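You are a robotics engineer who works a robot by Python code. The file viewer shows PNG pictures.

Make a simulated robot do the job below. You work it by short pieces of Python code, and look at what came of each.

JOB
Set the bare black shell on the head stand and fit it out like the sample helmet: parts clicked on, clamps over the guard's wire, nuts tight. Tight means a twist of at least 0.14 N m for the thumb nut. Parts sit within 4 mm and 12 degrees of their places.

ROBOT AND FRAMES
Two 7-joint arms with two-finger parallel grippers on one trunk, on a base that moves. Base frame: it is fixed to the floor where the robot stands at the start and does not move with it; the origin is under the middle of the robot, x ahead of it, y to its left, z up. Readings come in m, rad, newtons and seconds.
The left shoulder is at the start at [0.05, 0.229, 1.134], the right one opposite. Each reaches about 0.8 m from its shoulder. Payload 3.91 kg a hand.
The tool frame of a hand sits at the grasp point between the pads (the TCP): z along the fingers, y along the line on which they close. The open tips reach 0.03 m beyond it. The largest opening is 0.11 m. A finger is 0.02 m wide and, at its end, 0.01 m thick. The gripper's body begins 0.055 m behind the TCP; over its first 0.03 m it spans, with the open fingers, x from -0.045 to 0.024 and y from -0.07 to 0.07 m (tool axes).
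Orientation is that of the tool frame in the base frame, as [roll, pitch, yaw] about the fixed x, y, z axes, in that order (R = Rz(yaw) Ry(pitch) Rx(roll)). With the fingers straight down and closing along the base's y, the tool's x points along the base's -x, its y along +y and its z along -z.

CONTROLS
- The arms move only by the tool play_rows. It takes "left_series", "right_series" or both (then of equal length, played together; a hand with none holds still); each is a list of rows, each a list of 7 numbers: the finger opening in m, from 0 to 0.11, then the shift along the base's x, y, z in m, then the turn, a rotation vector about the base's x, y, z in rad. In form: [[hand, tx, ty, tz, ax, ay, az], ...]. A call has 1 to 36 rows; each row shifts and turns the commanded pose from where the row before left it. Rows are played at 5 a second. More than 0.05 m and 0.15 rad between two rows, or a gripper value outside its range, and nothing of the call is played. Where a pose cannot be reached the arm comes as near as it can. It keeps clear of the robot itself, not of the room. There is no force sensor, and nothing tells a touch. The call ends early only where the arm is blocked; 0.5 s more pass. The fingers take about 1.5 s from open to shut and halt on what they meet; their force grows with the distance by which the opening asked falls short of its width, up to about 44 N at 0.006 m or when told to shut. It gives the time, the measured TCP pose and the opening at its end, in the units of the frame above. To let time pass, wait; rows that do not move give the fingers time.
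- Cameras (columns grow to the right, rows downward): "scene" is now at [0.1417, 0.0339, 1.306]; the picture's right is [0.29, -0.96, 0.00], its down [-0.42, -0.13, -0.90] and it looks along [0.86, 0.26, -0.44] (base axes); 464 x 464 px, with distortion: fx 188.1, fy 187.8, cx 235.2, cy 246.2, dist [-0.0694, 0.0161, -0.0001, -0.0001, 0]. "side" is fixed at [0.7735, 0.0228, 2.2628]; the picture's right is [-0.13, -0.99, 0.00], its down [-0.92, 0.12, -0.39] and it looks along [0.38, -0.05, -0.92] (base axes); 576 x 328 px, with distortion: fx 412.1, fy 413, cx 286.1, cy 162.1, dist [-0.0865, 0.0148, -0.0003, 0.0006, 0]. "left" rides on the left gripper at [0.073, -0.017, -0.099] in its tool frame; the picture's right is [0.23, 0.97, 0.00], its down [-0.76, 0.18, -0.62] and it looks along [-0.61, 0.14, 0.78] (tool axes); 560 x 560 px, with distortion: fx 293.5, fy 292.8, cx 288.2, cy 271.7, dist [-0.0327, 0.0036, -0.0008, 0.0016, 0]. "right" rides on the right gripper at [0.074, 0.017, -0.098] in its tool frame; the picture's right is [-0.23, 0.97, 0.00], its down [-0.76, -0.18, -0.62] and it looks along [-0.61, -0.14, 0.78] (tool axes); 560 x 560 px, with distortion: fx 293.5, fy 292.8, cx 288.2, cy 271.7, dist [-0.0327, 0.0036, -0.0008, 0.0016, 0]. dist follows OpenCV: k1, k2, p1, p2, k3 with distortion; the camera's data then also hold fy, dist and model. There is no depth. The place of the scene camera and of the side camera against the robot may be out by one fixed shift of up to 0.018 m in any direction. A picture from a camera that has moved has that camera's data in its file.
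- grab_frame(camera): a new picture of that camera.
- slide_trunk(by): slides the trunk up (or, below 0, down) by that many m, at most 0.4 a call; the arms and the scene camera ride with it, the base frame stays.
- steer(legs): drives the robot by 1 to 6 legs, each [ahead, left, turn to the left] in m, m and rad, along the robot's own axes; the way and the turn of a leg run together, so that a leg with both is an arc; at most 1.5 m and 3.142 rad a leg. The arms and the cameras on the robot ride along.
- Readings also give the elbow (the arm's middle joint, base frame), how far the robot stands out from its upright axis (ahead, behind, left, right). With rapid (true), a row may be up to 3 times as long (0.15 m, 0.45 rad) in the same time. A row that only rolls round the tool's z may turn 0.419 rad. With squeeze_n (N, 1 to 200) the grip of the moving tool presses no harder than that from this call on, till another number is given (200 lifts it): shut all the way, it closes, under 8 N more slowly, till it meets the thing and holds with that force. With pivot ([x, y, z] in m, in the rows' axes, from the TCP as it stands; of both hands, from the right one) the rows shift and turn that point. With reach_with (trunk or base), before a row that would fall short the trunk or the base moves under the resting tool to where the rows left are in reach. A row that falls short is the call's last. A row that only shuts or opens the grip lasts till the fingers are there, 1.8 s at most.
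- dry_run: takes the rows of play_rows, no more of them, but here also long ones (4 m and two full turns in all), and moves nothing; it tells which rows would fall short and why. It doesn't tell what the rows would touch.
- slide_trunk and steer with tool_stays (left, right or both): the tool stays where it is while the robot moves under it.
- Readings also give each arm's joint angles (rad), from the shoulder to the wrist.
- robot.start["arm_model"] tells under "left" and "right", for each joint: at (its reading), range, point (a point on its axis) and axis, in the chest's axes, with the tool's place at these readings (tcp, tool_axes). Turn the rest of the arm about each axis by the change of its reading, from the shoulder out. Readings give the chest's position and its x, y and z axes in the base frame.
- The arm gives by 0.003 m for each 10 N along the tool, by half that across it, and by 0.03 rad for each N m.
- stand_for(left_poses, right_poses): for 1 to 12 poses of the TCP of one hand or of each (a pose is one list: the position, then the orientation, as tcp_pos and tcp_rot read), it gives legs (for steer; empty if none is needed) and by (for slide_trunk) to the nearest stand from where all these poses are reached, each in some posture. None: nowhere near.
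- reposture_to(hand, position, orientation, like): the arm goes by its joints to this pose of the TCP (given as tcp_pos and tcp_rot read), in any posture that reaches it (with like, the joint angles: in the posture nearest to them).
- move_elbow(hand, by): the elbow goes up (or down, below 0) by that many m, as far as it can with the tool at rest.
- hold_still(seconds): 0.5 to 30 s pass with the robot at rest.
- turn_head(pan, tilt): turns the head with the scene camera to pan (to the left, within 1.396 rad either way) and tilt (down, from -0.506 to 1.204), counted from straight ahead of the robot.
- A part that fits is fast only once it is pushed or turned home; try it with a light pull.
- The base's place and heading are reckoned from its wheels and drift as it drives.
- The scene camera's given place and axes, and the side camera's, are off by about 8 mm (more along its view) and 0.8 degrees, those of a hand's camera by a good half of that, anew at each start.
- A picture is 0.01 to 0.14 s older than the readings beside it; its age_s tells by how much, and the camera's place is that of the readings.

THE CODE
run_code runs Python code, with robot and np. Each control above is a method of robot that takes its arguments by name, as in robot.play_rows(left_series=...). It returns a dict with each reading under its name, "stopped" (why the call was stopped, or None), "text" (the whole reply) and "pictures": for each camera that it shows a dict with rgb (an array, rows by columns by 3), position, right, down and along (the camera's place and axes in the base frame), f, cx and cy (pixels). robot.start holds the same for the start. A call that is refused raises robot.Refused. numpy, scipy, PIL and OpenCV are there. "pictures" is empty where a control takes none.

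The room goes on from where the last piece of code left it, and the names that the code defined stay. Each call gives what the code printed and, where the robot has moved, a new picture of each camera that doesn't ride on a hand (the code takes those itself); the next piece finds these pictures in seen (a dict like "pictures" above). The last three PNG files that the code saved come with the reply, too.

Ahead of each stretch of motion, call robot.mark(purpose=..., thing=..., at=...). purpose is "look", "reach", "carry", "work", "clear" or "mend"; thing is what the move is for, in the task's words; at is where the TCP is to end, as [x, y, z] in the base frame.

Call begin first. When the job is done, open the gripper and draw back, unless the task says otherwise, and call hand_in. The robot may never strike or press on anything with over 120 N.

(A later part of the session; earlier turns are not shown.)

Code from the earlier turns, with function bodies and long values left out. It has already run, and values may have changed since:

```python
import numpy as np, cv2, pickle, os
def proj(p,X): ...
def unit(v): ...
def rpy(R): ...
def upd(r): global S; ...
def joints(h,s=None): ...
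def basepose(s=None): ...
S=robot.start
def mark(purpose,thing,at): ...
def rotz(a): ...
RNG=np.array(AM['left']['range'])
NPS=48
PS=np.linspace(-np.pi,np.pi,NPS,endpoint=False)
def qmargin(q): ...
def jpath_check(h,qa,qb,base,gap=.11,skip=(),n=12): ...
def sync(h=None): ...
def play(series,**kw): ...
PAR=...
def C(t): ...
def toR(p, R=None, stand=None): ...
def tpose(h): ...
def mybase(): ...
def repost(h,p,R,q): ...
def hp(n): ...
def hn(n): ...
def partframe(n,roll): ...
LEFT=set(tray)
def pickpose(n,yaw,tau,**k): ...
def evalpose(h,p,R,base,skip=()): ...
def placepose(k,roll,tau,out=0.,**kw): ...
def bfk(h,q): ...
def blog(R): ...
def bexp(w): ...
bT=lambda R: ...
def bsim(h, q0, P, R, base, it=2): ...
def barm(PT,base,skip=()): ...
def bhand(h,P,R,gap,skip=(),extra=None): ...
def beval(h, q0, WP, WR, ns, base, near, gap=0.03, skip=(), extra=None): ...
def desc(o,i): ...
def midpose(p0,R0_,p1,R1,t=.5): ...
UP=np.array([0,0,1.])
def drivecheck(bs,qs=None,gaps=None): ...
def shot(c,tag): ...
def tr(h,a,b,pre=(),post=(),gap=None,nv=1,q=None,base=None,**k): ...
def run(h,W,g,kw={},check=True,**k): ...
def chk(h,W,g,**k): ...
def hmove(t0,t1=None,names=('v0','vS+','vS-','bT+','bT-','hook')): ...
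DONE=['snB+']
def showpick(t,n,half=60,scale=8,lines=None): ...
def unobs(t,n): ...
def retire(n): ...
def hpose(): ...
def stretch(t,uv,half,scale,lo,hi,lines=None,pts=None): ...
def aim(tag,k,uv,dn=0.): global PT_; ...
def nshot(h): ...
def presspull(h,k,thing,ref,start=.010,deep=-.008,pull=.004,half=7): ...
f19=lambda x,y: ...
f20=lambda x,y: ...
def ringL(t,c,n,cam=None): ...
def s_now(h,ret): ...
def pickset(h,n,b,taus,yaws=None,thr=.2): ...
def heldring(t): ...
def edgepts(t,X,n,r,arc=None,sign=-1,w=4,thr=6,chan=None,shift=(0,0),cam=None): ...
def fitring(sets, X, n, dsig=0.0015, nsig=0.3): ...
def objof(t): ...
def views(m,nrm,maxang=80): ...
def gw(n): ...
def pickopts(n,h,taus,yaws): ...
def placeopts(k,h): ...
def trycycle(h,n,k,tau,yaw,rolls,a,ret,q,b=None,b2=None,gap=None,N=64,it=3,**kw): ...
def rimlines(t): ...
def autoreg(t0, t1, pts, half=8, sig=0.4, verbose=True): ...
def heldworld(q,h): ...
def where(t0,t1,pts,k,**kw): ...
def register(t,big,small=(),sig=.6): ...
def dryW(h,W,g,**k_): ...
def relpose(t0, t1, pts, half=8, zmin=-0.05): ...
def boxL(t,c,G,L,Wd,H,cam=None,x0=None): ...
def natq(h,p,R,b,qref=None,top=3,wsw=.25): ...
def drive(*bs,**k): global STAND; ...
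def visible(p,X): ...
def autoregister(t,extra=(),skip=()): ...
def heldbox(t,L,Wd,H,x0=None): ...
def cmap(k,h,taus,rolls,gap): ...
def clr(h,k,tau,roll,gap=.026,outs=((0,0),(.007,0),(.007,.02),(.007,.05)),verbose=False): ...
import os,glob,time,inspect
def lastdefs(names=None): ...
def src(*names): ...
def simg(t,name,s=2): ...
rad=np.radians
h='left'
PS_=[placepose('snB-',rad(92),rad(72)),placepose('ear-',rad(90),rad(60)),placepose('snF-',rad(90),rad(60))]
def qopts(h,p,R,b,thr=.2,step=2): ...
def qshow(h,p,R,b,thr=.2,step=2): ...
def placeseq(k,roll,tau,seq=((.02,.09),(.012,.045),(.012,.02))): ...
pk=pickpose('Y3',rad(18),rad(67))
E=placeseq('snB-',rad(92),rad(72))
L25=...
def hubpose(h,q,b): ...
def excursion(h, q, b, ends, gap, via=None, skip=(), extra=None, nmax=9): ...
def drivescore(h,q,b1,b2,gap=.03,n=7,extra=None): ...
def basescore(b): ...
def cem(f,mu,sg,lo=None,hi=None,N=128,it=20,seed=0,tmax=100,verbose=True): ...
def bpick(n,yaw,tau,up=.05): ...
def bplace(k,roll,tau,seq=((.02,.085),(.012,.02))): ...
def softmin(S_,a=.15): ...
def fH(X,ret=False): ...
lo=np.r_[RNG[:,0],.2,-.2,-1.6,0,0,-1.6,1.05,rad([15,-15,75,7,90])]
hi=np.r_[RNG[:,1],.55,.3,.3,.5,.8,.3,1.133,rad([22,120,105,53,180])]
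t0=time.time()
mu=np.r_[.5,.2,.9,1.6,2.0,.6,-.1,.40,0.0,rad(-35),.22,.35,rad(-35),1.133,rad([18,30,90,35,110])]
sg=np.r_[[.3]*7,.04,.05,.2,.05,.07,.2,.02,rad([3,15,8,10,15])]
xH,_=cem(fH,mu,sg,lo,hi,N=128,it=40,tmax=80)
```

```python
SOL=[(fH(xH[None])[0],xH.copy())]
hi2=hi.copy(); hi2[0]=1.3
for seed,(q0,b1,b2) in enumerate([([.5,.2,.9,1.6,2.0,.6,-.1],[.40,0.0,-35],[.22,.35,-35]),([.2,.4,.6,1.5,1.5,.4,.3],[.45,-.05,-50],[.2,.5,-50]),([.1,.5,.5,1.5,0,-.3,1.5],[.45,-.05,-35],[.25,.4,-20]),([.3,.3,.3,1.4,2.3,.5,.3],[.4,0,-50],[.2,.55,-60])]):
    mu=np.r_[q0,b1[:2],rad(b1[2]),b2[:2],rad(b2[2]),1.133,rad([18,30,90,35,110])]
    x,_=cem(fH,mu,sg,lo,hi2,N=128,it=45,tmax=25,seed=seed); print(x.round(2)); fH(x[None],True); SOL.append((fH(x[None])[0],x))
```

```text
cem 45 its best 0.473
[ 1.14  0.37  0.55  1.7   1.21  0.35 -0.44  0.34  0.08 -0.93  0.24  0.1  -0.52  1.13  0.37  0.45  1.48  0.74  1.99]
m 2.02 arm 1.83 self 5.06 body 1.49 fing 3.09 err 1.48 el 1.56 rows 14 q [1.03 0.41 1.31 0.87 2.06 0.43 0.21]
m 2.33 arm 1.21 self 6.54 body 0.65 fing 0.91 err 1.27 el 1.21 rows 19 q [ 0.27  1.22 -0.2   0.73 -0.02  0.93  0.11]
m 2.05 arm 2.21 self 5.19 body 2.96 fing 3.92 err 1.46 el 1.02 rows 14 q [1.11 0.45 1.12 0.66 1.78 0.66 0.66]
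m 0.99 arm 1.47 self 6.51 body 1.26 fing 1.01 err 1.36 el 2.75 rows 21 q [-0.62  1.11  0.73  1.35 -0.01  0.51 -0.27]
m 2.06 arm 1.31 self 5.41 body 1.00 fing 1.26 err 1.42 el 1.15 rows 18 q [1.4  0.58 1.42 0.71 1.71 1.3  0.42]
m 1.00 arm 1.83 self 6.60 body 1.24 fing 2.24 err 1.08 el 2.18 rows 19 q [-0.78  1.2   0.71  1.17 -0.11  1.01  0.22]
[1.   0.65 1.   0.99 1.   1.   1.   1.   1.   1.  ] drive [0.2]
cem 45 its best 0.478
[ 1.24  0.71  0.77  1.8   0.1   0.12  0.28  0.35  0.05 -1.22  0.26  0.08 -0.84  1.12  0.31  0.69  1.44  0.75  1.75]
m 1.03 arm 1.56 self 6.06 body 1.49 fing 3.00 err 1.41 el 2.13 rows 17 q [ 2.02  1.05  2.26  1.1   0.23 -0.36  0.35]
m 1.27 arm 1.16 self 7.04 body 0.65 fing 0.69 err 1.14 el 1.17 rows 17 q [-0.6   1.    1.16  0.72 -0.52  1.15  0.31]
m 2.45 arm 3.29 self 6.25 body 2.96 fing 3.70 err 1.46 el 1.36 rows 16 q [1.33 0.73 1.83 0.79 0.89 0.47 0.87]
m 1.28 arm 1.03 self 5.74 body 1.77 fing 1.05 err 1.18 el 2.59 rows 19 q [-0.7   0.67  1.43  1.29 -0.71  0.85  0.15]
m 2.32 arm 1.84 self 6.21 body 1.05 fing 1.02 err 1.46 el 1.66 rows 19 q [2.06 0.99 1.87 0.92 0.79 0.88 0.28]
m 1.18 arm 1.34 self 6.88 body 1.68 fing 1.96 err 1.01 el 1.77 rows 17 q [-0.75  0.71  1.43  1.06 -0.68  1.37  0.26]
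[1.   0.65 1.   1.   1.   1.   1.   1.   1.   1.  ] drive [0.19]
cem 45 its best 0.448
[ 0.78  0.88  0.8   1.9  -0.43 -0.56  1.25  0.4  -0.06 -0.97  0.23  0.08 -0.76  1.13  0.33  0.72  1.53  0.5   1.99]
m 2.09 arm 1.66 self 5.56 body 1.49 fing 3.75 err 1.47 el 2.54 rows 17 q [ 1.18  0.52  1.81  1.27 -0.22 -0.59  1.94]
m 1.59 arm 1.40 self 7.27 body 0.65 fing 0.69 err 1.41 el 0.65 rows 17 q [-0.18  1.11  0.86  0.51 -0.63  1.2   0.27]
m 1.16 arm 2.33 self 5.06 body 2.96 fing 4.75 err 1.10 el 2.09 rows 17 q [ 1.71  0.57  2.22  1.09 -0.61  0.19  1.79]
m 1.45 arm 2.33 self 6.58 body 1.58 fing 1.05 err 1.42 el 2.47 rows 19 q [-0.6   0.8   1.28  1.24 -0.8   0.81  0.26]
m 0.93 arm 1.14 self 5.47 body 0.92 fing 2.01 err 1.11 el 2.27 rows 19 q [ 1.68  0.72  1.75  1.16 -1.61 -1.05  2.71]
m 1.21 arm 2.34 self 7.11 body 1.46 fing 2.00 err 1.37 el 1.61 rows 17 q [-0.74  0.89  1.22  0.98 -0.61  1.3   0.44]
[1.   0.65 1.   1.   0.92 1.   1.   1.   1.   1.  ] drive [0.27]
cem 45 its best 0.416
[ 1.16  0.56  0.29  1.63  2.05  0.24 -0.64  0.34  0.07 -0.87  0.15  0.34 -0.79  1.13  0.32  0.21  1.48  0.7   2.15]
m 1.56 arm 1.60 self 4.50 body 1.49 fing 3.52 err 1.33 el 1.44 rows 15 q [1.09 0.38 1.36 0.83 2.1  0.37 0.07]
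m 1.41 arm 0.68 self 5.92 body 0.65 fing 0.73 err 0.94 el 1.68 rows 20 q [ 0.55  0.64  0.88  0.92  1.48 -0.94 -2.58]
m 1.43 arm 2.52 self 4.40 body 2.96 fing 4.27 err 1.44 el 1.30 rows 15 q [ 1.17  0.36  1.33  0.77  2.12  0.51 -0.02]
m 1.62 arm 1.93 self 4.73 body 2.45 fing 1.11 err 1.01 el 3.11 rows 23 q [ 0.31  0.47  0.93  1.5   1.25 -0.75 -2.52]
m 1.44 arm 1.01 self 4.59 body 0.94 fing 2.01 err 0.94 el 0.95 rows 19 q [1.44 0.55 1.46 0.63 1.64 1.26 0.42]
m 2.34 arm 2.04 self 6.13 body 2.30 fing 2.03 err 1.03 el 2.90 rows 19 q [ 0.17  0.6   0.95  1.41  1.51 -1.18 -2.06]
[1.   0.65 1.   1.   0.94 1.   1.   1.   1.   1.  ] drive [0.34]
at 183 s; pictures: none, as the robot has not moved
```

```python
def fH1(X,ret=False):
    q=X[:,:7]; b=X[:,7:11]; N=len(X); Ss=[];Os=[]; va,vb=X[:,16:22],X[:,22:28]
    for v,e,g in((va,bpick('Y3',X[:,11],rad(67)),.026),(vb,bplace('snB-',np.full(N,rad(92)),rad(73)),.017),(va,bpick('R2',X[:,12],rad(60)),.05),(vb,bplace('ear-',X[:,13],rad(60)),.038),(va,bpick('Y4',X[:,14],rad(20)),.026),(vb,bplace('snF-',X[:,15],rad(20),((.05,.02),(.012,.01))),.017)):
        s,o=excursion('left',q,b,e,g,via=v,nmax=6)
        if len(Ss)==1: T=dict(o['T']); T['body']=T['body']+.35; T['fing']=T['fing']+.1; s=np.minimum(1,np.min(list(T.values()),0))
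        Ss.append(s);Os.append(o)
    Ss+=[np.minimum(1,x) for x in(basescore(b),qmargin(q).min(1)/.3)]; rows=sum(o['rows'] for o in Os)
    if ret:
        for o in Os: print(desc(o,0))
        print(np.array(Ss)[:,0].round(2)); return Os
    return softmin(Ss,.3)-.002*rows
lo1=np.r_[RNG[:,0],.2,-.2,-1.6,1.05,rad([15,-15,75,7,90]),[-1]*12]; hi1=np.r_[RNG[:,1],.55,.3,.3,1.133,rad([22,120,105,53,180]),[1]*12]; hi1[0]=1.7
sg1=np.r_[[.25]*7,.03,.04,.15,.02,rad([3,15,8,10,15]),[.03]*3,[.15]*3,[.03]*3,[.15]*3]; SOL1=[]
for seed,(q0,b1) in enumerate([([.6,.8,.4,2.0,.8,.3,-.3],[.33,.02,-38]),([.6,.9,.7,2.1,0,.1,.3],[.33,0.,-45]),([1.2,1.2,.8,2.1,0,.1,.3],[.33,0.,-45])]):
    mu=np.r_[q0,b1[:2],rad(b1[2]),1.133,rad([18,30,88,40,112]),[0]*12]
    x,_=cem(fH1,mu,sg1,lo1,hi1,N=160,it=70,tmax=40,seed=seed); print(x.round(2)); fH1(x[None],True); SOL1.append((fH1(x[None])[0],x))
```

```text
cem 70 its best 0.692
[ 0.83  1.1   0.62  1.92  0.86  0.29 -0.11  0.35  0.01 -0.76  1.12  0.29  0.32  1.45  0.66  1.87  0.02 -0.08  0.07 -0.02 -0.02 -0.03 -0.07  0.06
  0.04  0.06 -0.07 -0.05]
m 1.36 arm 1.08 self 4.79 body 1.49 fing 3.10 err 1.17 el 1.49 rows 22 q [ 1.    0.38  1.14  0.85  2.44  0.47 -0.05]
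m 0.90 arm 0.93 self 6.69 body 0.65 fing 0.80 err 1.07 el 1.53 rows 16 q [-0.73  0.87  1.32  0.86 -0.57  1.26  0.37]
m 1.76 arm 1.17 self 4.89 body 2.96 fing 3.88 err 1.04 el 1.21 rows 22 q [1.1  0.36 1.08 0.73 2.14 0.6  0.24]
m 1.12 arm 0.96 self 5.29 body 3.23 fing 1.35 err 1.09 el 2.68 rows 16 q [-0.73  0.58  1.56  1.32 -0.75  1.05  0.23]
m 0.91 arm 1.10 self 5.60 body 0.90 fing 1.00 err 0.92 el 0.91 rows 22 q [1.38 0.54 1.27 0.61 1.88 1.33 0.33]
m 0.91 arm 1.06 self 6.60 body 2.44 fing 2.54 err 0.92 el 1.64 rows 15 q [-0.81  0.66  1.56  1.06 -0.73  1.57  0.41]
[1.   0.9  1.   0.96 0.9  0.91 1.   1.  ]
cem 70 its best 0.778
[ 0.84  0.9   0.77  2.01  0.01 -0.03  0.61  0.35  0.03 -0.76  1.13  0.33  0.33  1.53  0.62  1.76  0.08 -0.07  0.    0.1   0.02 -0.03 -0.04  0.07
  0.    0.09  0.01  0.03]
m 1.10 arm 1.56 self 4.37 body 1.49 fing 3.07 err 1.18 el 1.39 rows 21 q [ 1.52  0.4   2.18  0.81  0.71 -0.05  0.44]
m 1.09 arm 1.01 self 6.50 body 0.65 fing 0.91 err 1.17 el 1.76 rows 15 q [-0.69  0.81  1.3   0.95 -0.6   1.21  0.39]
m 1.10 arm 1.80 self 4.27 body 2.22 fing 3.05 err 1.19 el 1.11 rows 21 q [1.48 0.33 2.02 0.69 0.87 0.22 0.46]
m 1.04 arm 1.17 self 5.10 body 2.70 fing 1.29 err 1.12 el 2.90 rows 16 q [-0.78  0.55  1.53  1.41 -0.78  0.99  0.31]
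m 1.21 arm 1.11 self 4.51 body 1.07 fing 1.08 err 1.06 el 1.01 rows 22 q [1.68 0.51 2.   0.65 1.01 1.03 0.33]
m 1.15 arm 1.10 self 6.41 body 1.93 fing 2.41 err 1.07 el 1.90 rows 15 q [-0.75  0.6   1.53  1.14 -0.74  1.53  0.32]
[1. 1. 1. 1. 1. 1. 1. 1.]
cem 70 its best 0.731
[ 0.98  1.    0.49  2.08  0.38  0.2   0.18  0.34  0.04 -0.79  1.13  0.34  0.23  1.52  0.66  1.79  0.01 -0.09  0.06  0.01 -0.07 -0.06 -0.06  0.08
  0.01 -0.12 -0.01  0.04]
m 1.24 arm 1.74 self 4.08 body 1.49 fing 2.89 err 1.41 el 1.39 rows 22 q [1.14 0.33 1.41 0.81 2.06 0.33 0.01]
m 1.07 arm 0.98 self 5.67 body 0.65 fing 0.87 err 1.09 el 1.83 rows 17 q [-0.72  0.79  1.33  0.98 -0.59  1.19  0.39]
m 1.01 arm 1.99 self 3.92 body 2.96 fing 3.81 err 1.37 el 1.29 rows 23 q [ 1.24  0.3   1.46  0.77  2.04  0.44 -0.12]
m 1.06 arm 1.09 self 4.88 body 3.95 fing 1.49 err 1.02 el 2.94 rows 16 q [-0.79  0.52  1.55  1.43 -0.78  0.98  0.31]
m 0.97 arm 1.09 self 4.76 body 0.96 fing 1.12 err 1.33 el 0.96 rows 23 q [1.44 0.5  1.44 0.63 1.69 1.26 0.34]
m 1.15 arm 1.08 self 5.63 body 2.05 fing 2.74 err 0.96 el 1.98 rows 16 q [-0.76  0.57  1.56  1.17 -0.76  1.52  0.36]
[1.   0.97 1.   1.   0.96 0.96 1.   1.  ]
at 183 s; pictures: none, as the robot has not moved
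```

```python
XH=SOL1[1][1]; QH=XH[:7]; BH=XH[7:11].copy(); print(QH,BH)
b0=mybase(); a=tpose('right'); ret=(a[0]+unit(hn('bump')-a[1][:,2])*.08,a[1])
print(S['right_finger_gap']); r=chk('right',[a,ret],.056); print(type(r))
s_,o=beval('right',joints('right'),np.array([[a[0],ret[0]]]),np.array([[a[1],ret[1]]]),[4],b0,[0],.056); qret=o['Q'][0,-1]; print(desc(o,0))
for qp in ([-.1,.4,.3,2.0,0,-.3,0],[-.15,.52,.86,2.24,.72,-.84,0],[0,.45,-.1,1.9,-1.5,.3,1.3],[0,.4,-.2,1.9,-2.4,.4,1.8]):
    qp=np.array(qp); p,R,PT=hubpose('right',qp[None],np.array([[0,0,0,1.133]])); print(qp,p.round(2),R[0][:,2].round(2),R[0][:,0].round(2)); print(jpath_check('right',qret,qp,b0,.056))
p,R,PT=hubpose('left',QH[None],np.array([[0,0,0,1.133]])); print('hub',p.round(3),R[0].round(2),PT.round(2)); print(hubpose('left',QH[None],BH[None]))
print(jpath_check('left',joints('left'),QH,b0,.03))
```

```text
[ 0.8416  0.9023  0.7748  2.0143  0.0072 -0.0258  0.606 ] [ 0.3465  0.0271 -0.7636  1.1311]
0.0466
right 5 rows margin 0.24 (j6) err 0.000 0.00 clear 0.138 self 0.072 hand 0.005 helmet row 0 q [ 2.18  0.39 -1.89  1.93 -2.3   1.76  1.87]
<class 'list'>
m 1.23 arm 5.52 self 5.30 body 8.24 fing 3.10 err 1.50 el 3.91 rows 2 q [ 2.18  0.39 -1.89  1.93 -2.3   1.76  1.87]
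[-0.1  0.4  0.3  2.   0.  -0.3  0. ] [[ 0.5  -0.43  0.98]] [ 0.97 -0.22  0.14] [ 0.03 -0.42 -0.91]
[(0.06961611658334732, 'helmet', np.float64(0.13800000298023224), array([0.78, 0.32, 1.19])), (0.10799415409564972, 'helmet', np.float64(0.13800000298023224), array([0.72, 0.38, 1.11])), (0.15500000298023225, 'sample', np.float64(0.13800000298023224), array([0.65, 0.41, 1.06])), (0.15500000298023225, 'sample', np.float64(0.13800000298023224), array([0.57, 0.44, 1.06])), (0.15500000298023225, 'sample', np.float64(0.13800000298023224), array([0.53, 0.45, 1.1 ])), (0.15500000298023225, 'sample', np.float64(0.09311162703044071), array([0.52, 0.44, 1.16])), (0.15500000298023225, 'sample', np.float64(0.06101060877153687), array([0.57, 0.41, 1.21])), (0.15500000298023225, 'sample', np.float64(0.05977748600407916), array([0.65, 0.37, 1.23])), (0.056811829745769496, 'helmet', np.float64(0.07672601005168664), array([0.74, 0.31, 1.21])), (0.03541263937950134, 'helmet', np.float64(0.07689449379866364), array([0.83, 0.23, 1.15])), (0.04079212620854378, 'helmet', np.float64(0.061721160858722514), array([0.88, 0.14, 1.07])), (-0.017020944387220776, 'table', np.float64(0.03424312225971783), array([0.89, 0.04, 0.98]))]
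[-0.15  0.52  0.86  2.24  0.72 -0.84  0.  ] [[ 0.4  -0.53  1.09]] [ 0.95 -0.31  0.  ] [ 0.01  0.   -1.  ]
[(0.06961611658334732, 'helmet', np.float64(0.13800000298023224), array([0.78, 0.32, 1.19])), (0.15500000298023225, 'sample', np.float64(0.13800000298023224), array([0.7 , 0.38, 1.11])), (0.15500000298023225, 'sample', np.float64(0.13800000298023224), array([0.6 , 0.42, 1.09])), (0.15500000298023225, 'sample', np.float64(0.13800000298023224), array([0.52, 0.43, 1.14])), (0.15500000298023225, 'sample', np.float64(0.13800000298023224), array([0.49, 0.41, 1.22])), (0.15500000298023225, 'sample', np.float64(0.0928794367602008), array([0.53, 0.36, 1.3 ])), (0.15500000298023225, 'sample', np.float64(0.06160691281295384), array([0.62, 0.3 , 1.35])), (0.12386514031887054, 'helmet', np.float64(0.06052744738565295), array([0.72, 0.22, 1.35])), (0.1366867699623108, 'helmet', np.float64(0.08545474538948927), array([0.81, 0.13, 1.3 ])), (0.15500000298023225, 'sample', np.float64(0.10767448367384252), array([0.86, 0.04, 1.23])), (0.14270407637927832, 'table', np.float64(0.1318464616513052), array([ 0.87, -0.04,  1.15])), (0.10588827416306267, 'table', np.float64(0.13800000298023224), array([ 0.85, -0.1 ,  1.09]))]
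[ 0.    0.45 -0.1   1.9  -1.5   0.3   1.3 ] [[ 0.52 -0.21  0.94]] [0.86 0.49 0.13] [ 0.41 -0.52 -0.75]
[(0.06961611658334732, 'helmet', np.float64(0.13800000298023224), array([0.78, 0.32, 1.19])), (0.07257680594921112, 'helmet', np.float64(0.13800000298023224), array([0.75, 0.37, 1.12])), (0.15500000298023225, 'sample', np.float64(0.13800000298023224), array([0.71, 0.4 , 1.07])), (0.1348586113140923, 'table', np.float64(0.13800000298023224), array([0.67, 0.43, 1.04])), (0.1373070452437428, 'table', np.float64(0.13800000298023224), array([0.64, 0.45, 1.03])), (0.15214041740676743, 'table', np.float64(0.10139032638291845), array([0.62, 0.46, 1.03])), (0.15409667194959387, 'table', np.float64(0.06628798046557774), array([0.62, 0.46, 1.04])), (0.12978868550928757, 'table', np.float64(0.05643510867643718), array([0.64, 0.45, 1.04])), (0.09110832708608908, 'table', np.float64(0.07090124202339837), array([0.68, 0.42, 1.04])), (0.046645907568328884, 'table', np.float64(0.06941382317972225), array([0.73, 0.38, 1.01])), (-0.0019948866413451553, 'table', np.float64(0.03467796172714459), array([0.77, 0.32, 0.98])), (-0.031243963511509692, 'table', np.float64(0.0037631051145423366), array([0.81, 0.24, 0.93]))]
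[ 0.   0.4 -0.2  1.9 -2.4  0.4  1.8] [[ 0.52 -0.18  0.87]] [ 0.89  0.42 -0.15] [ 0.29 -0.8  -0.53]
[(0.06961611658334732, 'helmet', np.float64(0.13800000298023224), array([0.78, 0.32, 1.19])), (0.06581267714500427, 'helmet', np.float64(0.13800000298023224), array([0.75, 0.37, 1.13])), (0.11090607941150665, 'helmet', np.float64(0.13800000298023224), array([0.73, 0.41, 1.09])), (0.1417728193551558, 'table', np.float64(0.13800000298023224), array([0.7 , 0.44, 1.06])), (0.12669282203745613, 'table', np.float64(0.13800000298023224), array([0.68, 0.46, 1.04])), (0.11822666409171263, 'table', np.float64(0.10021886939429533), array([0.67, 0.47, 1.03])), (0.10738194904829736, 'table', np.float64(0.06535909708854504), array([0.68, 0.47, 1.02])), (0.08905624346523609, 'table', np.float64(0.0570046865158534), array([0.69, 0.46, 1.01])), (0.06109998954295114, 'table', np.float64(0.07492226488122716), array([0.72, 0.43, 0.98])), (0.023578377773924238, 'table', np.float64(0.07566643478408908), array([0.75, 0.39, 0.95])), (-0.02550963482802458, 'table', np.float64(0.03473266007981553), array([0.78, 0.34, 0.91])), (-0.018416470337812674, 'table', np.float64(0.016639234627440103), array([0.8 , 0.27, 0.87]))]
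hub [[0.138 0.53  1.508]] [[ 0.88 -0.46 -0.13]
 [ 0.48  0.88  0.08]
 [ 0.07 -0.13  0.99]] [[[0.05 0.23 1.13]
  [0.19 0.48 1.02]
  [0.16 0.52 1.32]]]
(array([[0.8129, 0.3145, 1.5058]]), array([[[ 0.962 ,  0.2705, -0.0374],
        [-0.2627,  0.9541,  0.1437],
        [ 0.0746, -0.1284,  0.9889]]]), array([[[0.541 , 0.1579, 1.1311],
        [0.8197, 0.2399, 1.021 ],
        [0.82  , 0.2872, 1.318 ]]]))
[(0.15500000298023225, 'sample', np.float64(0.13800000298023224), array([0.36, 0.85, 1.09])), (0.15500000298023225, 'sample', np.float64(0.13800000298023224), array([0.36, 0.86, 1.14])), (0.15500000298023225, 'sample', np.float64(0.13800000298023224), array([0.35, 0.87, 1.19])), (0.15500000298023225, 'sample', np.float64(0.13800000298023224), array([0.34, 0.87, 1.24])), (0.15500000298023225, 'sample', np.float64(0.13800000298023224), array([0.32, 0.86, 1.28])), (0.15500000298023225, 'sample', np.float64(0.13800000298023224), array([0.3 , 0.86, 1.33])), (0.15500000298023225, 'sample', np.float64(0.13800000298023224), array([0.28, 0.84, 1.37])), (0.15500000298023225, 'sample', np.float64(0.13800000298023224), array([0.25, 0.83, 1.41])), (0.15500000298023225, 'sample', np.float64(0.13800000298023224), array([0.22, 0.8 , 1.44])), (0.15500000298023225, 'sample', np.float64(0.13800000298023224), array([0.19, 0.78, 1.47])), (0.15500000298023225, 'sample', np.float64(0.13800000298023224), array([0.16, 0.75, 1.49])), (0.15500000298023225, 'sample', np.float64(0.13800000298023224), array([0.13, 0.73, 1.51]))]
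at 183 s; pictures: none, as the robot has not moved
```

```python
for f,x in SOL:
    p,R,PT=hubpose('left',x[None,:7],np.r_[x[7:10],x[13]][None]); p2,R2,PT2=hubpose('left',x[None,:7],np.r_[x[10:13],x[13]][None])
    print('%.2f'%f,x[:7].round(2),'b1',x[7:10].round(2),'b2',x[10:13].round(2),'tcp',p[0].round(2),'->',p2[0].round(2),'z',R[0][:,2].round(2),'x',R[0][:,0].round(2),'elb',PT[0,1].round(2),PT2[0,1].round(2))
def fH2(X,ret=False):
    q=X[:,:7]; b1=np.c_[X[:,7:10],X[:,13]]; b2=np.c_[X[:,10:13],X[:,13]]; N=len(X); Ss=[];Os=[]
    for b,e,g in((b1,bpick('Y3',X[:,14],rad(67)),.026),(b2,bplace('snB-',np.full(N,rad(92)),rad(73)),.017),(b1,bpick('R2',X[:,15],rad(60)),.05),(b2,bplace('ear-',X[:,16],rad(60)),.038),(b1,bpick('Y4',X[:,17],rad(20)),.026),(b2,bplace('snF-',X[:,18],rad(20),((.05,.02),(.012,.01))),.017)):
        s,o=excursion('left',q,b,e,g); T=dict(o['T']); T['arm']=T['arm']/1.6; T['m']=T['m']/1.3; T['el']=T['el']/1.4
        if len(Ss)==1: T['body']=T['body']+.35; T['fing']=T['fing']+.1
        Ss.append(np.minimum(1,np.min(list(T.values()),0)));Os.append(o)
    Ss+=[np.minimum(1,x) for x in(drivescore('left',q,b1,b2)/1.2,basescore(b1),basescore(b2),qmargin(q).min(1)/.3)]
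    rows=sum(o['rows'] for o in Os); dl=np.linalg.norm(b1[:,:2]-b2[:,:2],axis=1)+.25*np.abs(b1[:,2]-b2[:,2])
    if ret:
        for o in Os: print(desc(o,0))
        x=X[0]; p,R,PT=hubpose('left',q,b1); p2,R2,PT2=hubpose('left',q,b2)
        print(np.array(Ss)[:,0].round(2),'drive',dl.round(2),'tcp',p[0].round(2),'->',p2[0].round(2),'z',R[0][:,2].round(2),'x',R[0][:,0].round(2),'elb',PT[0,1].round(2),PT2[0,1].round(2)); return Os
    return softmin(Ss,.3)-.003*rows-.25*dl
SOL2=[]
for i in (0,1,4):
    x,_=cem(fH2,SOL[i][1],sg*.8,lo,hi,N=160,it=60,tmax=35,seed=i); print(x.round(2)); fH2(x[None],True); SOL2.append((fH2(x[None])[0],x))
```

```text
0.53 [ 2.14  0.12  1.28  1.5   1.67  0.89 -0.19] b1 [ 0.34  0.11 -1.13] b2 [ 0.18  0.27 -0.91] tcp [1.14 0.13 1.27] -> [0.95 0.46 1.27] z [ 0.89  0.06 -0.46] x [0.35 0.55 0.76] elb [ 0.73 -0.04  1.28] [0.59 0.2  1.28]
0.47 [ 1.14  0.37  0.55  1.7   1.21  0.35 -0.44] b1 [ 0.34  0.08 -0.93] b2 [ 0.24  0.1  -0.52] tcp [1.01 0.18 1.43] -> [0.82 0.46 1.43] z [0.38 0.53 0.76] x [ 0.49 -0.81  0.31] elb [0.81 0.03 1.02] [0.69 0.24 1.02]
0.48 [1.24 0.71 0.77 1.8  0.1  0.12 0.28] b1 [ 0.35  0.05 -1.22] b2 [ 0.26  0.08 -0.84] tcp [0.96 0.17 1.48] -> [0.78 0.42 1.48] z [0.12 0.51 0.86] x [ 0.78 -0.58  0.24] elb [ 0.85 -0.05  1.06] [0.76 0.17 1.06]
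0.45 [ 0.78  0.88  0.8   1.9  -0.43 -0.56  1.25] b1 [ 0.4  -0.06 -0.97] b2 [ 0.23  0.08 -0.76] tcp [1.06 0.17 1.44] -> [0.83 0.44 1.44] z [0.55 0.39 0.74] x [ 0.71 -0.68 -0.17] elb [0.9  0.05 1.01] [0.7  0.3  1.01]
0.42 [ 1.16  0.56  0.29  1.63  2.05  0.24 -0.64] b1 [ 0.34  0.07 -0.87] b2 [ 0.15  0.34 -0.79] tcp [1.02 0.12 1.49] -> [0.82 0.44 1.49] z [0.43 0.16 0.89] x [-0.03 -0.98  0.19] elb [0.83 0.1  1.04] [0.64 0.41 1.04]
cem 60 its best 0.586
[ 2.24  0.14  1.28  1.46  1.7   0.98 -0.16  0.35  0.11 -1.14  0.18  0.34 -0.99  1.1   0.35  0.59  1.69  0.85  2.14]
m 1.60 arm 1.82 self 4.81 body 1.49 fing 4.01 err 1.48 el 2.21 rows 9 q [ 1.34  0.52  1.78  1.14  2.38  0.3  -0.72]
m 1.04 arm 1.40 self 4.69 body 0.46 fing 0.82 err 1.48 el 2.53 rows 12 q [ 2.4   1.1   2.26  1.26  2.17  1.37 -0.55]
m 2.24 arm 3.04 self 4.80 body 2.96 fing 4.71 err 1.47 el 1.47 rows 9 q [1.24 0.52 1.49 0.84 1.37 0.63 0.68]
m 1.31 arm 4.65 self 4.52 body 3.14 fing 1.01 err 1.49 el 3.40 rows 10 q [ 2.47  0.72  1.92  1.75  2.39  1.45 -0.75]
m 2.49 arm 2.06 self 4.83 body 1.01 fing 2.50 err 1.49 el 1.63 rows 8 q [1.65 0.71 1.65 0.92 1.3  1.18 0.41]
m 1.04 arm 2.81 self 4.65 body 1.89 fing 1.05 err 1.49 el 3.29 rows 12 q [ 2.64  0.95  1.89  1.62  1.88  1.59 -0.45]
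[1.  0.8 1.  1.  1.  0.8 1.  1.  1.  1. ] drive [0.32] tcp [1.14 0.11 1.28] -> [0.96 0.47 1.28] z [ 0.88 -0.08 -0.46] x [0.4  0.63 0.66] elb [ 0.73 -0.03  1.29] [0.58 0.26 1.29]
cem 60 its best 0.564
[ 1.33  0.36  0.37  1.74  0.85  0.3  -0.67  0.35  0.07 -0.94  0.29  0.07 -0.41  1.13  0.37  0.43  1.4   0.76  1.79]
m 1.90 arm 1.69 self 4.96 body 1.49 fing 3.04 err 1.46 el 1.78 rows 17 q [1.01 0.38 1.34 0.96 2.18 0.44 0.07]
m 1.92 arm 1.43 self 6.59 body 0.65 fing 0.81 err 1.35 el 1.51 rows 17 q [ 0.27  1.23 -0.29  0.85  0.04  0.92  0.08]
m 1.94 arm 2.43 self 5.10 body 2.96 fing 3.71 err 1.46 el 1.39 rows 17 q [1.08 0.39 1.18 0.81 1.89 0.64 0.48]
m 1.31 arm 1.88 self 6.62 body 2.56 fing 1.19 err 1.37 el 2.83 rows 18 q [-0.52  1.09  0.6   1.38  0.06  0.58 -0.41]
m 1.49 arm 1.60 self 5.61 body 1.02 fing 1.04 err 1.43 el 1.40 rows 19 q [1.37 0.55 1.4  0.81 1.77 1.33 0.37]
m 1.31 arm 1.68 self 6.73 body 2.08 fing 2.24 err 1.25 el 2.29 rows 17 q [-0.68  1.19  0.6   1.22 -0.06  1.04 -0.02]
[1.   0.9  0.99 1.   1.   1.   1.   1.   1.   1.  ] drive [0.19] tcp [0.92 0.15 1.53] -> [0.74 0.42 1.53] z [0.11 0.49 0.87] x [ 0.81 -0.55  0.21] elb [0.82 0.01 1.08] [0.73 0.25 1.08]
cem 60 its best 0.391
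[ 1.21  0.6   0.42  1.59  2.04  0.32 -0.94  0.35  0.09 -0.95  0.13  0.27 -0.85  1.13  0.32  0.23  1.55  0.71  2.18]
m 1.87 arm 1.61 self 5.02 body 1.49 fing 3.45 err 1.43 el 1.84 rows 14 q [ 1.06  0.36  1.43  0.99  2.26  0.4  -0.12]
m 0.94 arm 1.15 self 6.43 body 0.65 fing 0.62 err 1.04 el 1.03 rows 20 q [ 0.49  0.85  1.04  0.66  1.58 -1.07 -2.72]
m 1.75 arm 3.00 self 4.93 body 2.94 fing 4.18 err 1.44 el 1.73 rows 15 q [ 1.15  0.34  1.42  0.94  2.19  0.52 -0.15]
m 1.64 arm 2.48 self 5.80 body 1.97 fing 1.26 err 1.17 el 2.80 rows 22 q [ 0.18  0.64  1.13  1.37  1.37 -0.87 -2.51]
m 1.98 arm 1.51 self 5.38 body 0.95 fing 1.94 err 1.17 el 1.49 rows 19 q [1.4  0.52 1.47 0.85 1.69 1.28 0.32]
m 2.11 arm 2.42 self 6.74 body 2.02 fing 1.85 err 1.09 el 2.39 rows 19 q [ 0.01  0.75  1.15  1.21  1.67 -1.28 -2.16]
[1.   0.72 1.   1.   0.94 1.   1.   1.   1.   1.  ] drive [0.3] tcp [1.06 0.18 1.49] -> [0.83 0.43 1.49] z [0.49 0.33 0.8 ] x [ 0.27 -0.94  0.22] elb [0.85 0.09 1.06] [0.64 0.32 1.06]
at 183 s; pictures: none, as the robot has not moved
```

```python
XH=SOL2[0][1].copy(); QH=XH[:7]; B1=np.r_[XH[7:10],1.133]; B2=np.r_[XH[10:13],1.133]
X_=XH.copy(); X_[13]=1.133; fH2(X_[None],True)
a=tpose('right'); ret=(a[0]+unit(hn('bump')*.3-a[1][:,2])*.105,a[1])
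s_,o=beval('right',joints('right'),np.array([[a[0],ret[0]]]),np.array([[a[1],ret[1]]]),[4],b0,[0],.056); qret=o['Q'][0,-1]; print(desc(o,0),ret[0])
mark('clear','brow bumper',toR(ret[0])); play({'right':[[.057,0,0,0,0,0,0]]},squeeze_n=200); t=nshot('right'); print(t)
run('right',[a,ret],.057); t2=nshot('right'); hmove('sd15'); simg(t2,'a1.png',1.7); DONE
```

```text
m 1.35 arm 1.82 self 4.80 body 1.49 fing 4.07 err 1.47 el 2.07 rows 10 q [ 1.26  0.53  1.83  1.08  2.46  0.26 -0.74]
m 0.57 arm 1.40 self 4.68 body 0.36 fing 0.86 err 1.47 el 2.38 rows 12 q [ 2.32  1.19  2.39  1.2   2.13  1.35 -0.6 ]
m 2.19 arm 3.29 self 4.80 body 2.96 fing 4.84 err 1.45 el 1.32 rows 9 q [1.17 0.54 1.51 0.78 1.35 0.61 0.78]
m 1.20 arm 4.65 self 4.52 body 3.29 fing 1.02 err 1.49 el 3.38 rows 10 q [ 2.41  0.79  1.99  1.72  2.42  1.47 -0.81]
m 2.42 arm 2.07 self 4.82 body 1.05 fing 2.50 err 1.48 el 1.64 rows 9 q [1.58 0.72 1.72 0.91 1.33 1.13 0.42]
m 1.06 arm 2.81 self 4.64 body 1.81 fing 1.14 err 1.49 el 3.28 rows 12 q [ 2.59  1.04  1.96  1.58  1.87  1.58 -0.5 ]
[1.   0.44 0.94 0.92 1.   0.81 1.   1.   1.   1.  ] drive [0.32] tcp [1.14 0.11 1.31] -> [0.96 0.47 1.31] z [ 0.88 -0.08 -0.46] x [0.4  0.63 0.66] elb [ 0.73 -0.03  1.33] [0.58 0.26 1.33]
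m 0.77 arm 5.52 self 5.16 body 6.68 fing 2.99 err 1.50 el 3.95 rows 2 q [ 2.2   0.36 -1.86  1.98 -2.26  1.83  1.91] [0.7499 0.323  1.1909]
r60
right at [0.757  0.3325 1.191 ] meas-cmd mm [-1.1  2.6  0.1] deg [ 0.07 -0.09  0.23] gap 0.0571 q [ 2.26  0.33 -1.92  1.97 -2.21  1.78  1.95] elb [0.65 0.05 1.32] cz 1.1323
shell moved mm:  v0(1.0,-1.6) vS+(0.9,-1.8) vS-(1.8,-1.8) bT+(0.3,0.2) bT-(2.3,0.0) hook(12.0,-9.1)?
at 184 s; pictures: scene, side, a1.png
```

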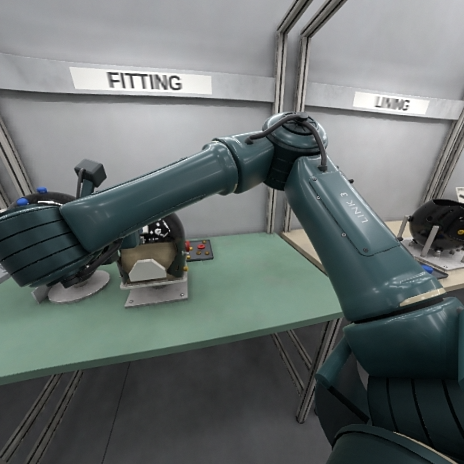

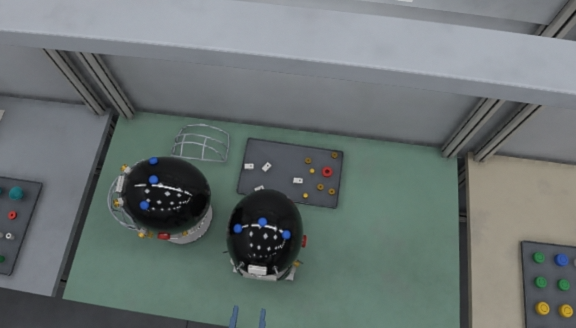

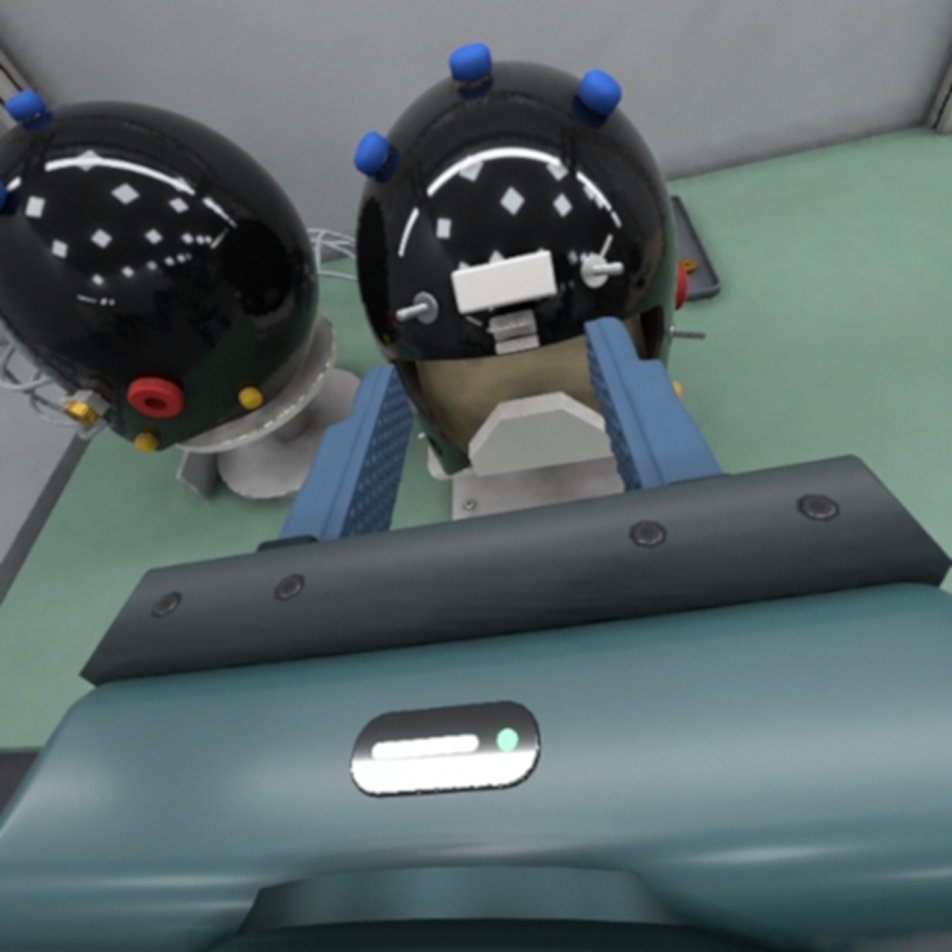

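```python
lo3=lo.copy(); hi3=hi.copy(); lo3[13]=hi3[13]=1.132
x=XH.copy(); x[13]=1.132; x,_=cem(fH2,x,sg*.5,lo3,hi3,N=192,it=60,tmax=50,seed=3); print(x.round(2)); fH2(x[None],True); XH=x; QH=XH[:7]; B1=np.r_[XH[7:10],1.132]; B2=np.r_[XH[10:13],1.132]
b0=mybase(); p,R,PT=hubpose('left',QH[None],b0[None]); hub0=(p[0]+UP*.06,R[0])
Q_,E_,_=bsim('left',QH,np.array([[p[0]+UP*.03,hub0[0]]]),np.array([[R[0],R[0]]]),b0); QH0=Q_[0,-1]; print(hub0[0],QH0)
print([(round(float(x[0]),3),x[1],round(float(x[2]),3),x[3]) for x in jpath_check('left',joints('left'),QH0,b0,.03)])
drivecheck([B1],{'left':QH0,'right':joints('right')}); drivecheck([B1,B2],{'right':joints('right')})
```

```text
cem 60 its best 0.586
[ 2.25  0.19  1.3   1.51  1.74  1.   -0.11  0.35  0.11 -1.17  0.17  0.37 -1.08  1.13  0.36  0.58  1.72  0.87  2.16]
m 1.34 arm 1.88 self 5.07 body 1.49 fing 3.96 err 1.48 el 2.14 rows 9 q [ 1.24  0.55  1.83  1.1   2.46  0.27 -0.73]
m 1.03 arm 1.40 self 4.99 body 0.47 fing 0.69 err 1.48 el 2.40 rows 11 q [ 2.43  1.22  2.26  1.21  2.17  1.35 -0.6 ]
m 2.38 arm 3.29 self 5.05 body 2.96 fing 4.61 err 1.46 el 1.45 rows 9 q [1.17 0.54 1.54 0.83 1.37 0.58 0.73]
m 1.29 arm 4.89 self 4.81 body 3.12 fing 1.01 err 1.49 el 3.51 rows 9 q [ 2.45  0.81  1.91  1.74  2.43  1.44 -0.77]
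m 2.66 arm 2.14 self 5.08 body 0.96 fing 2.47 err 1.49 el 1.72 rows 8 q [1.59 0.73 1.73 0.94 1.32 1.12 0.42]
m 1.03 arm 2.85 self 4.95 body 1.79 fing 0.93 err 1.49 el 3.36 rows 11 q [ 2.65  1.05  1.85  1.59  1.91  1.58 -0.48]
[1.   0.79 1.   0.99 0.96 0.79 1.   1.   1.   1.  ] drive [0.34] tcp [1.15 0.12 1.28] -> [0.96 0.46 1.28] z [ 0.87 -0.11 -0.49] x [0.4  0.73 0.55] elb [ 0.74 -0.03  1.33] [0.57 0.27 1.33]
[0.1754 0.9865 1.3442] [2.3219 0.2228 1.2048 1.3253 1.6129 1.0701 0.0539]
[(0.155, 'sample', 0.138, array([0.36, 0.85, 1.09])), (0.155, 'sample', 0.138, array([0.34, 0.87, 1.17])), (0.155, 'sample', 0.138, array([0.3 , 0.89, 1.24])), (0.155, 'sample', 0.138, array([0.24, 0.9 , 1.3 ])), (0.155, 'sample', 0.138, array([0.18, 0.91, 1.33])), (0.155, 'sample', 0.138, array([0.12, 0.92, 1.33])), (0.155, 'sample', 0.138, array([0.08, 0.93, 1.31])), (0.155, 'sample', 0.138, array([0.06, 0.95, 1.29])), (0.155, 'sample', 0.138, array([0.06, 0.97, 1.27])), (0.155, 'sample', 0.138, array([0.09, 0.99, 1.27])), (0.155, 'sample', 0.138, array([0.13, 0.99, 1.29])), (0.155, 'sample', 0.138, array([0.18, 0.99, 1.34]))]
wheel-leg 0.380  edge 0.160 | left hand 0.082 sample arm 0.138 end [1.15 0.12 1.34] | right hand 0.070 helmet arm 0.138 end [ 0.45 -0.4   1.19]
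wheel-leg 0.380  edge 0.160 | right hand 0.070 helmet arm 0.138 end [ 0.31 -0.13  1.19]
at 184 s; pictures: none, as the robot has not moved
```

```python
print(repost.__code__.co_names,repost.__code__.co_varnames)
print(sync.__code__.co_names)
pY=pickpose('Y3',XH[14],rad(67)); mark('reach','yellow cap',toR(pY[0]))
P_,R_=toR(*hub0); print(P_, rpy(R_))
```

```text
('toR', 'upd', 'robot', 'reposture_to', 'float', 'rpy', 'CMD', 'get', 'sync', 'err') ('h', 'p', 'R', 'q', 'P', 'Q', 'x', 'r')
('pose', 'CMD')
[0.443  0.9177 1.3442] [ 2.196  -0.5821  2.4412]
at 184 s; pictures: none, as the robot has not moved
```

```python
repost('left',*hub0,QH0); print(joints('left'),QH0)
if np.abs(joints('left')-QH0).max()<.3:
    drive(B1); r=upd(robot.turn_head(pan=1.25,tilt=.45)); shot('scene','sc26'); t=nshot('left'); print(t); simg(t,'a1.png',1.7); simg('sc26','a2.png',2)
```

```text
left at [0.1925 0.9994 1.3458] meas-cmd mm [ 0.3 -1.4  1.6] deg [0.16 0.11 0.1 ] gap 0.0306 q [2.32 0.23 1.2  1.31 1.62 1.07 0.06] elb [0.35 0.6  1.34] cz 1.1324
[2.321 0.23  1.204 1.314 1.616 1.068 0.058] [2.3219 0.2228 1.2048 1.3253 1.6129 1.0701 0.0539]
legs [[ 0.139 -0.043 -1.594]] base [ 0.3611  0.1122 -1.0694  1.1334] stand 7 t 193.7
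l31
at 196 s; pictures: scene, side, a1.png, a2.png
```

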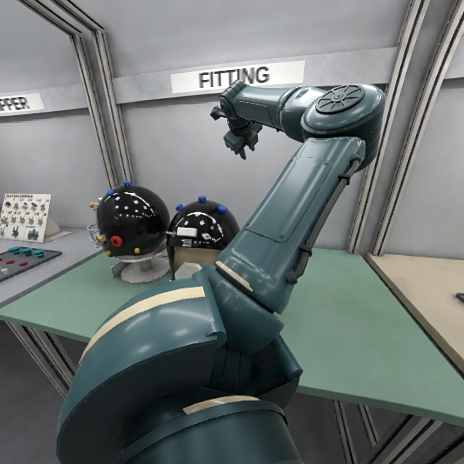

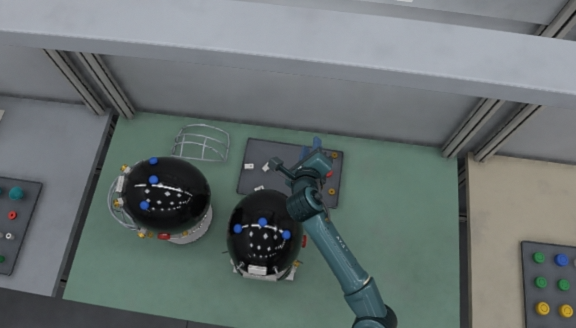

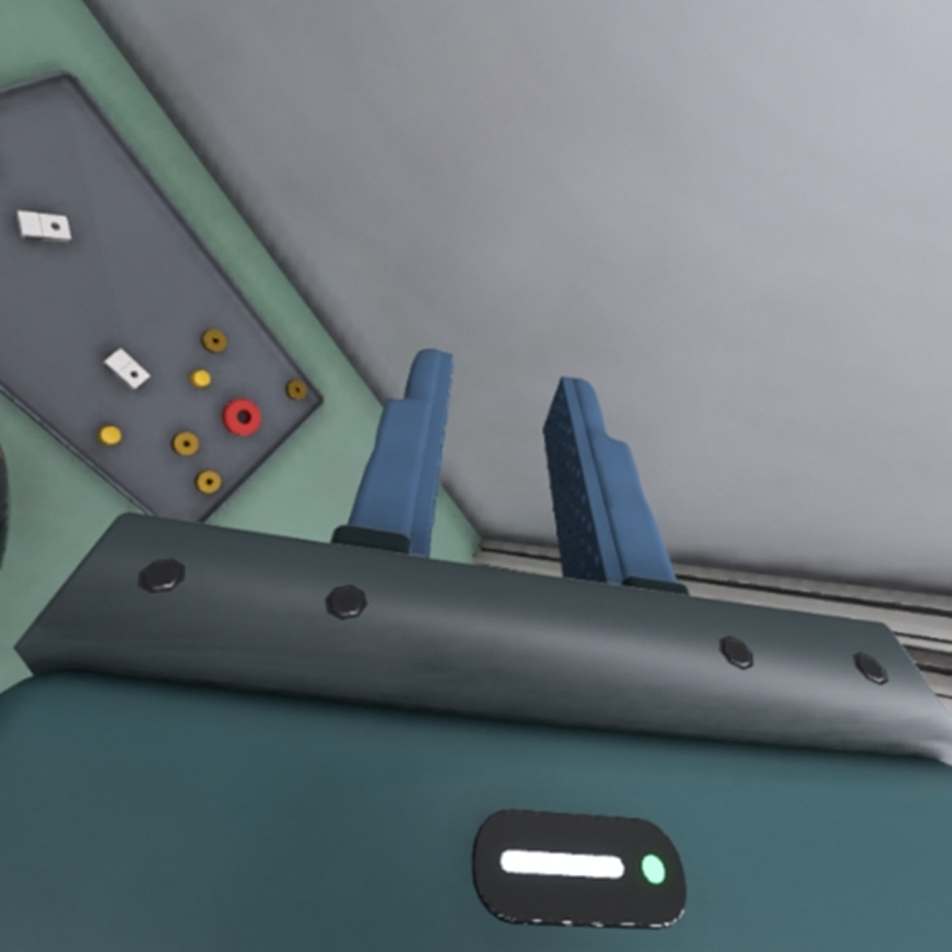

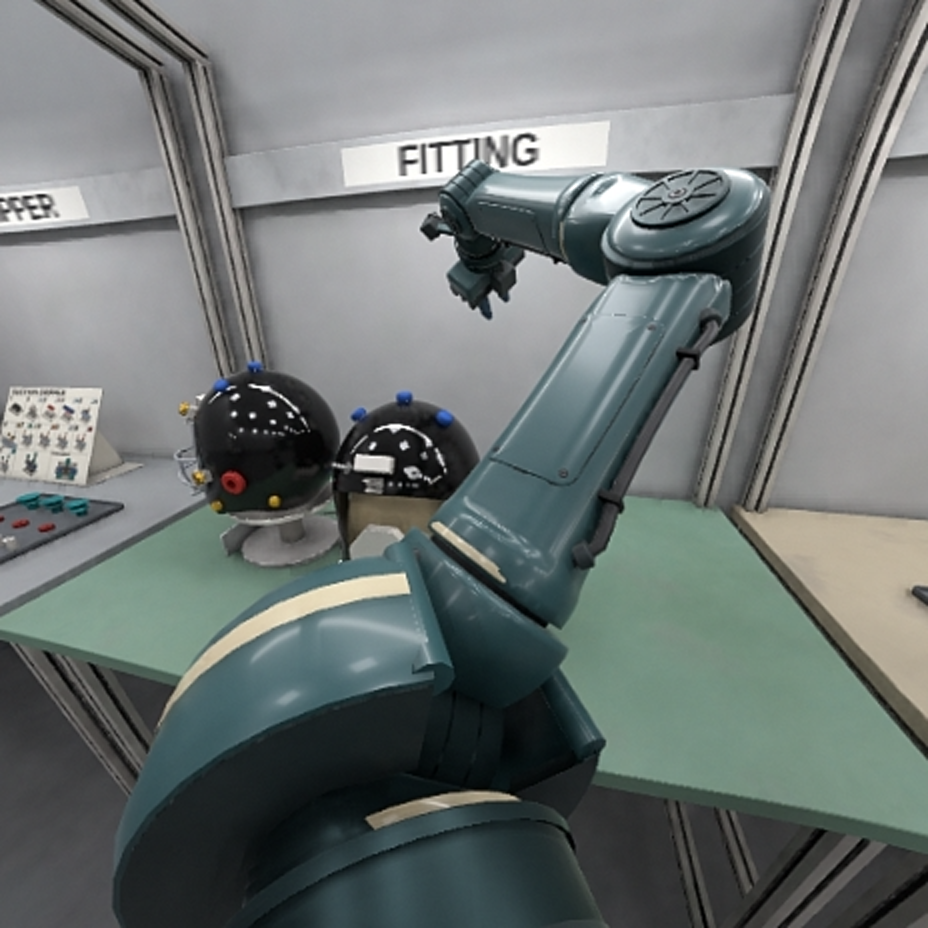

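```python
print(basepose(),r['text'][:300])
p=C('l31'); print({n:proj(p,PAR['p',n]).round(0).tolist() for n in sorted(LEFT)})
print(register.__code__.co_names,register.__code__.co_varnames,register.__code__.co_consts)
showpick('l31','Y3')
```

```text
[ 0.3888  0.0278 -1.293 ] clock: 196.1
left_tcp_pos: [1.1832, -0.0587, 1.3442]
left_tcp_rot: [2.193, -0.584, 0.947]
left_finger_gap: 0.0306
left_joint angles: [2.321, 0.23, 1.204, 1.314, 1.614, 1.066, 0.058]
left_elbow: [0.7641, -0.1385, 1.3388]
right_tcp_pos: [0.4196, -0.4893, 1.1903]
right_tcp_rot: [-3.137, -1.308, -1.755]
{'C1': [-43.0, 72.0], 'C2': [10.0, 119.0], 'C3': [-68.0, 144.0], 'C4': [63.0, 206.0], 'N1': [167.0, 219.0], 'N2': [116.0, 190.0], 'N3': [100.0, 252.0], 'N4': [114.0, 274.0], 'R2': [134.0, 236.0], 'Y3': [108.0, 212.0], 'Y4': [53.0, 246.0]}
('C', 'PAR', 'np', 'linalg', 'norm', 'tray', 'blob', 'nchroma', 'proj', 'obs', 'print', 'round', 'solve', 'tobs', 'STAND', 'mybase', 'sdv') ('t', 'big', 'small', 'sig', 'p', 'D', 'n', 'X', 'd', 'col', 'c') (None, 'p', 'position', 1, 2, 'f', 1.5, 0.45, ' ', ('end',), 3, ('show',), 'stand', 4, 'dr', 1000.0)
at 196 s; pictures: a1.png
```

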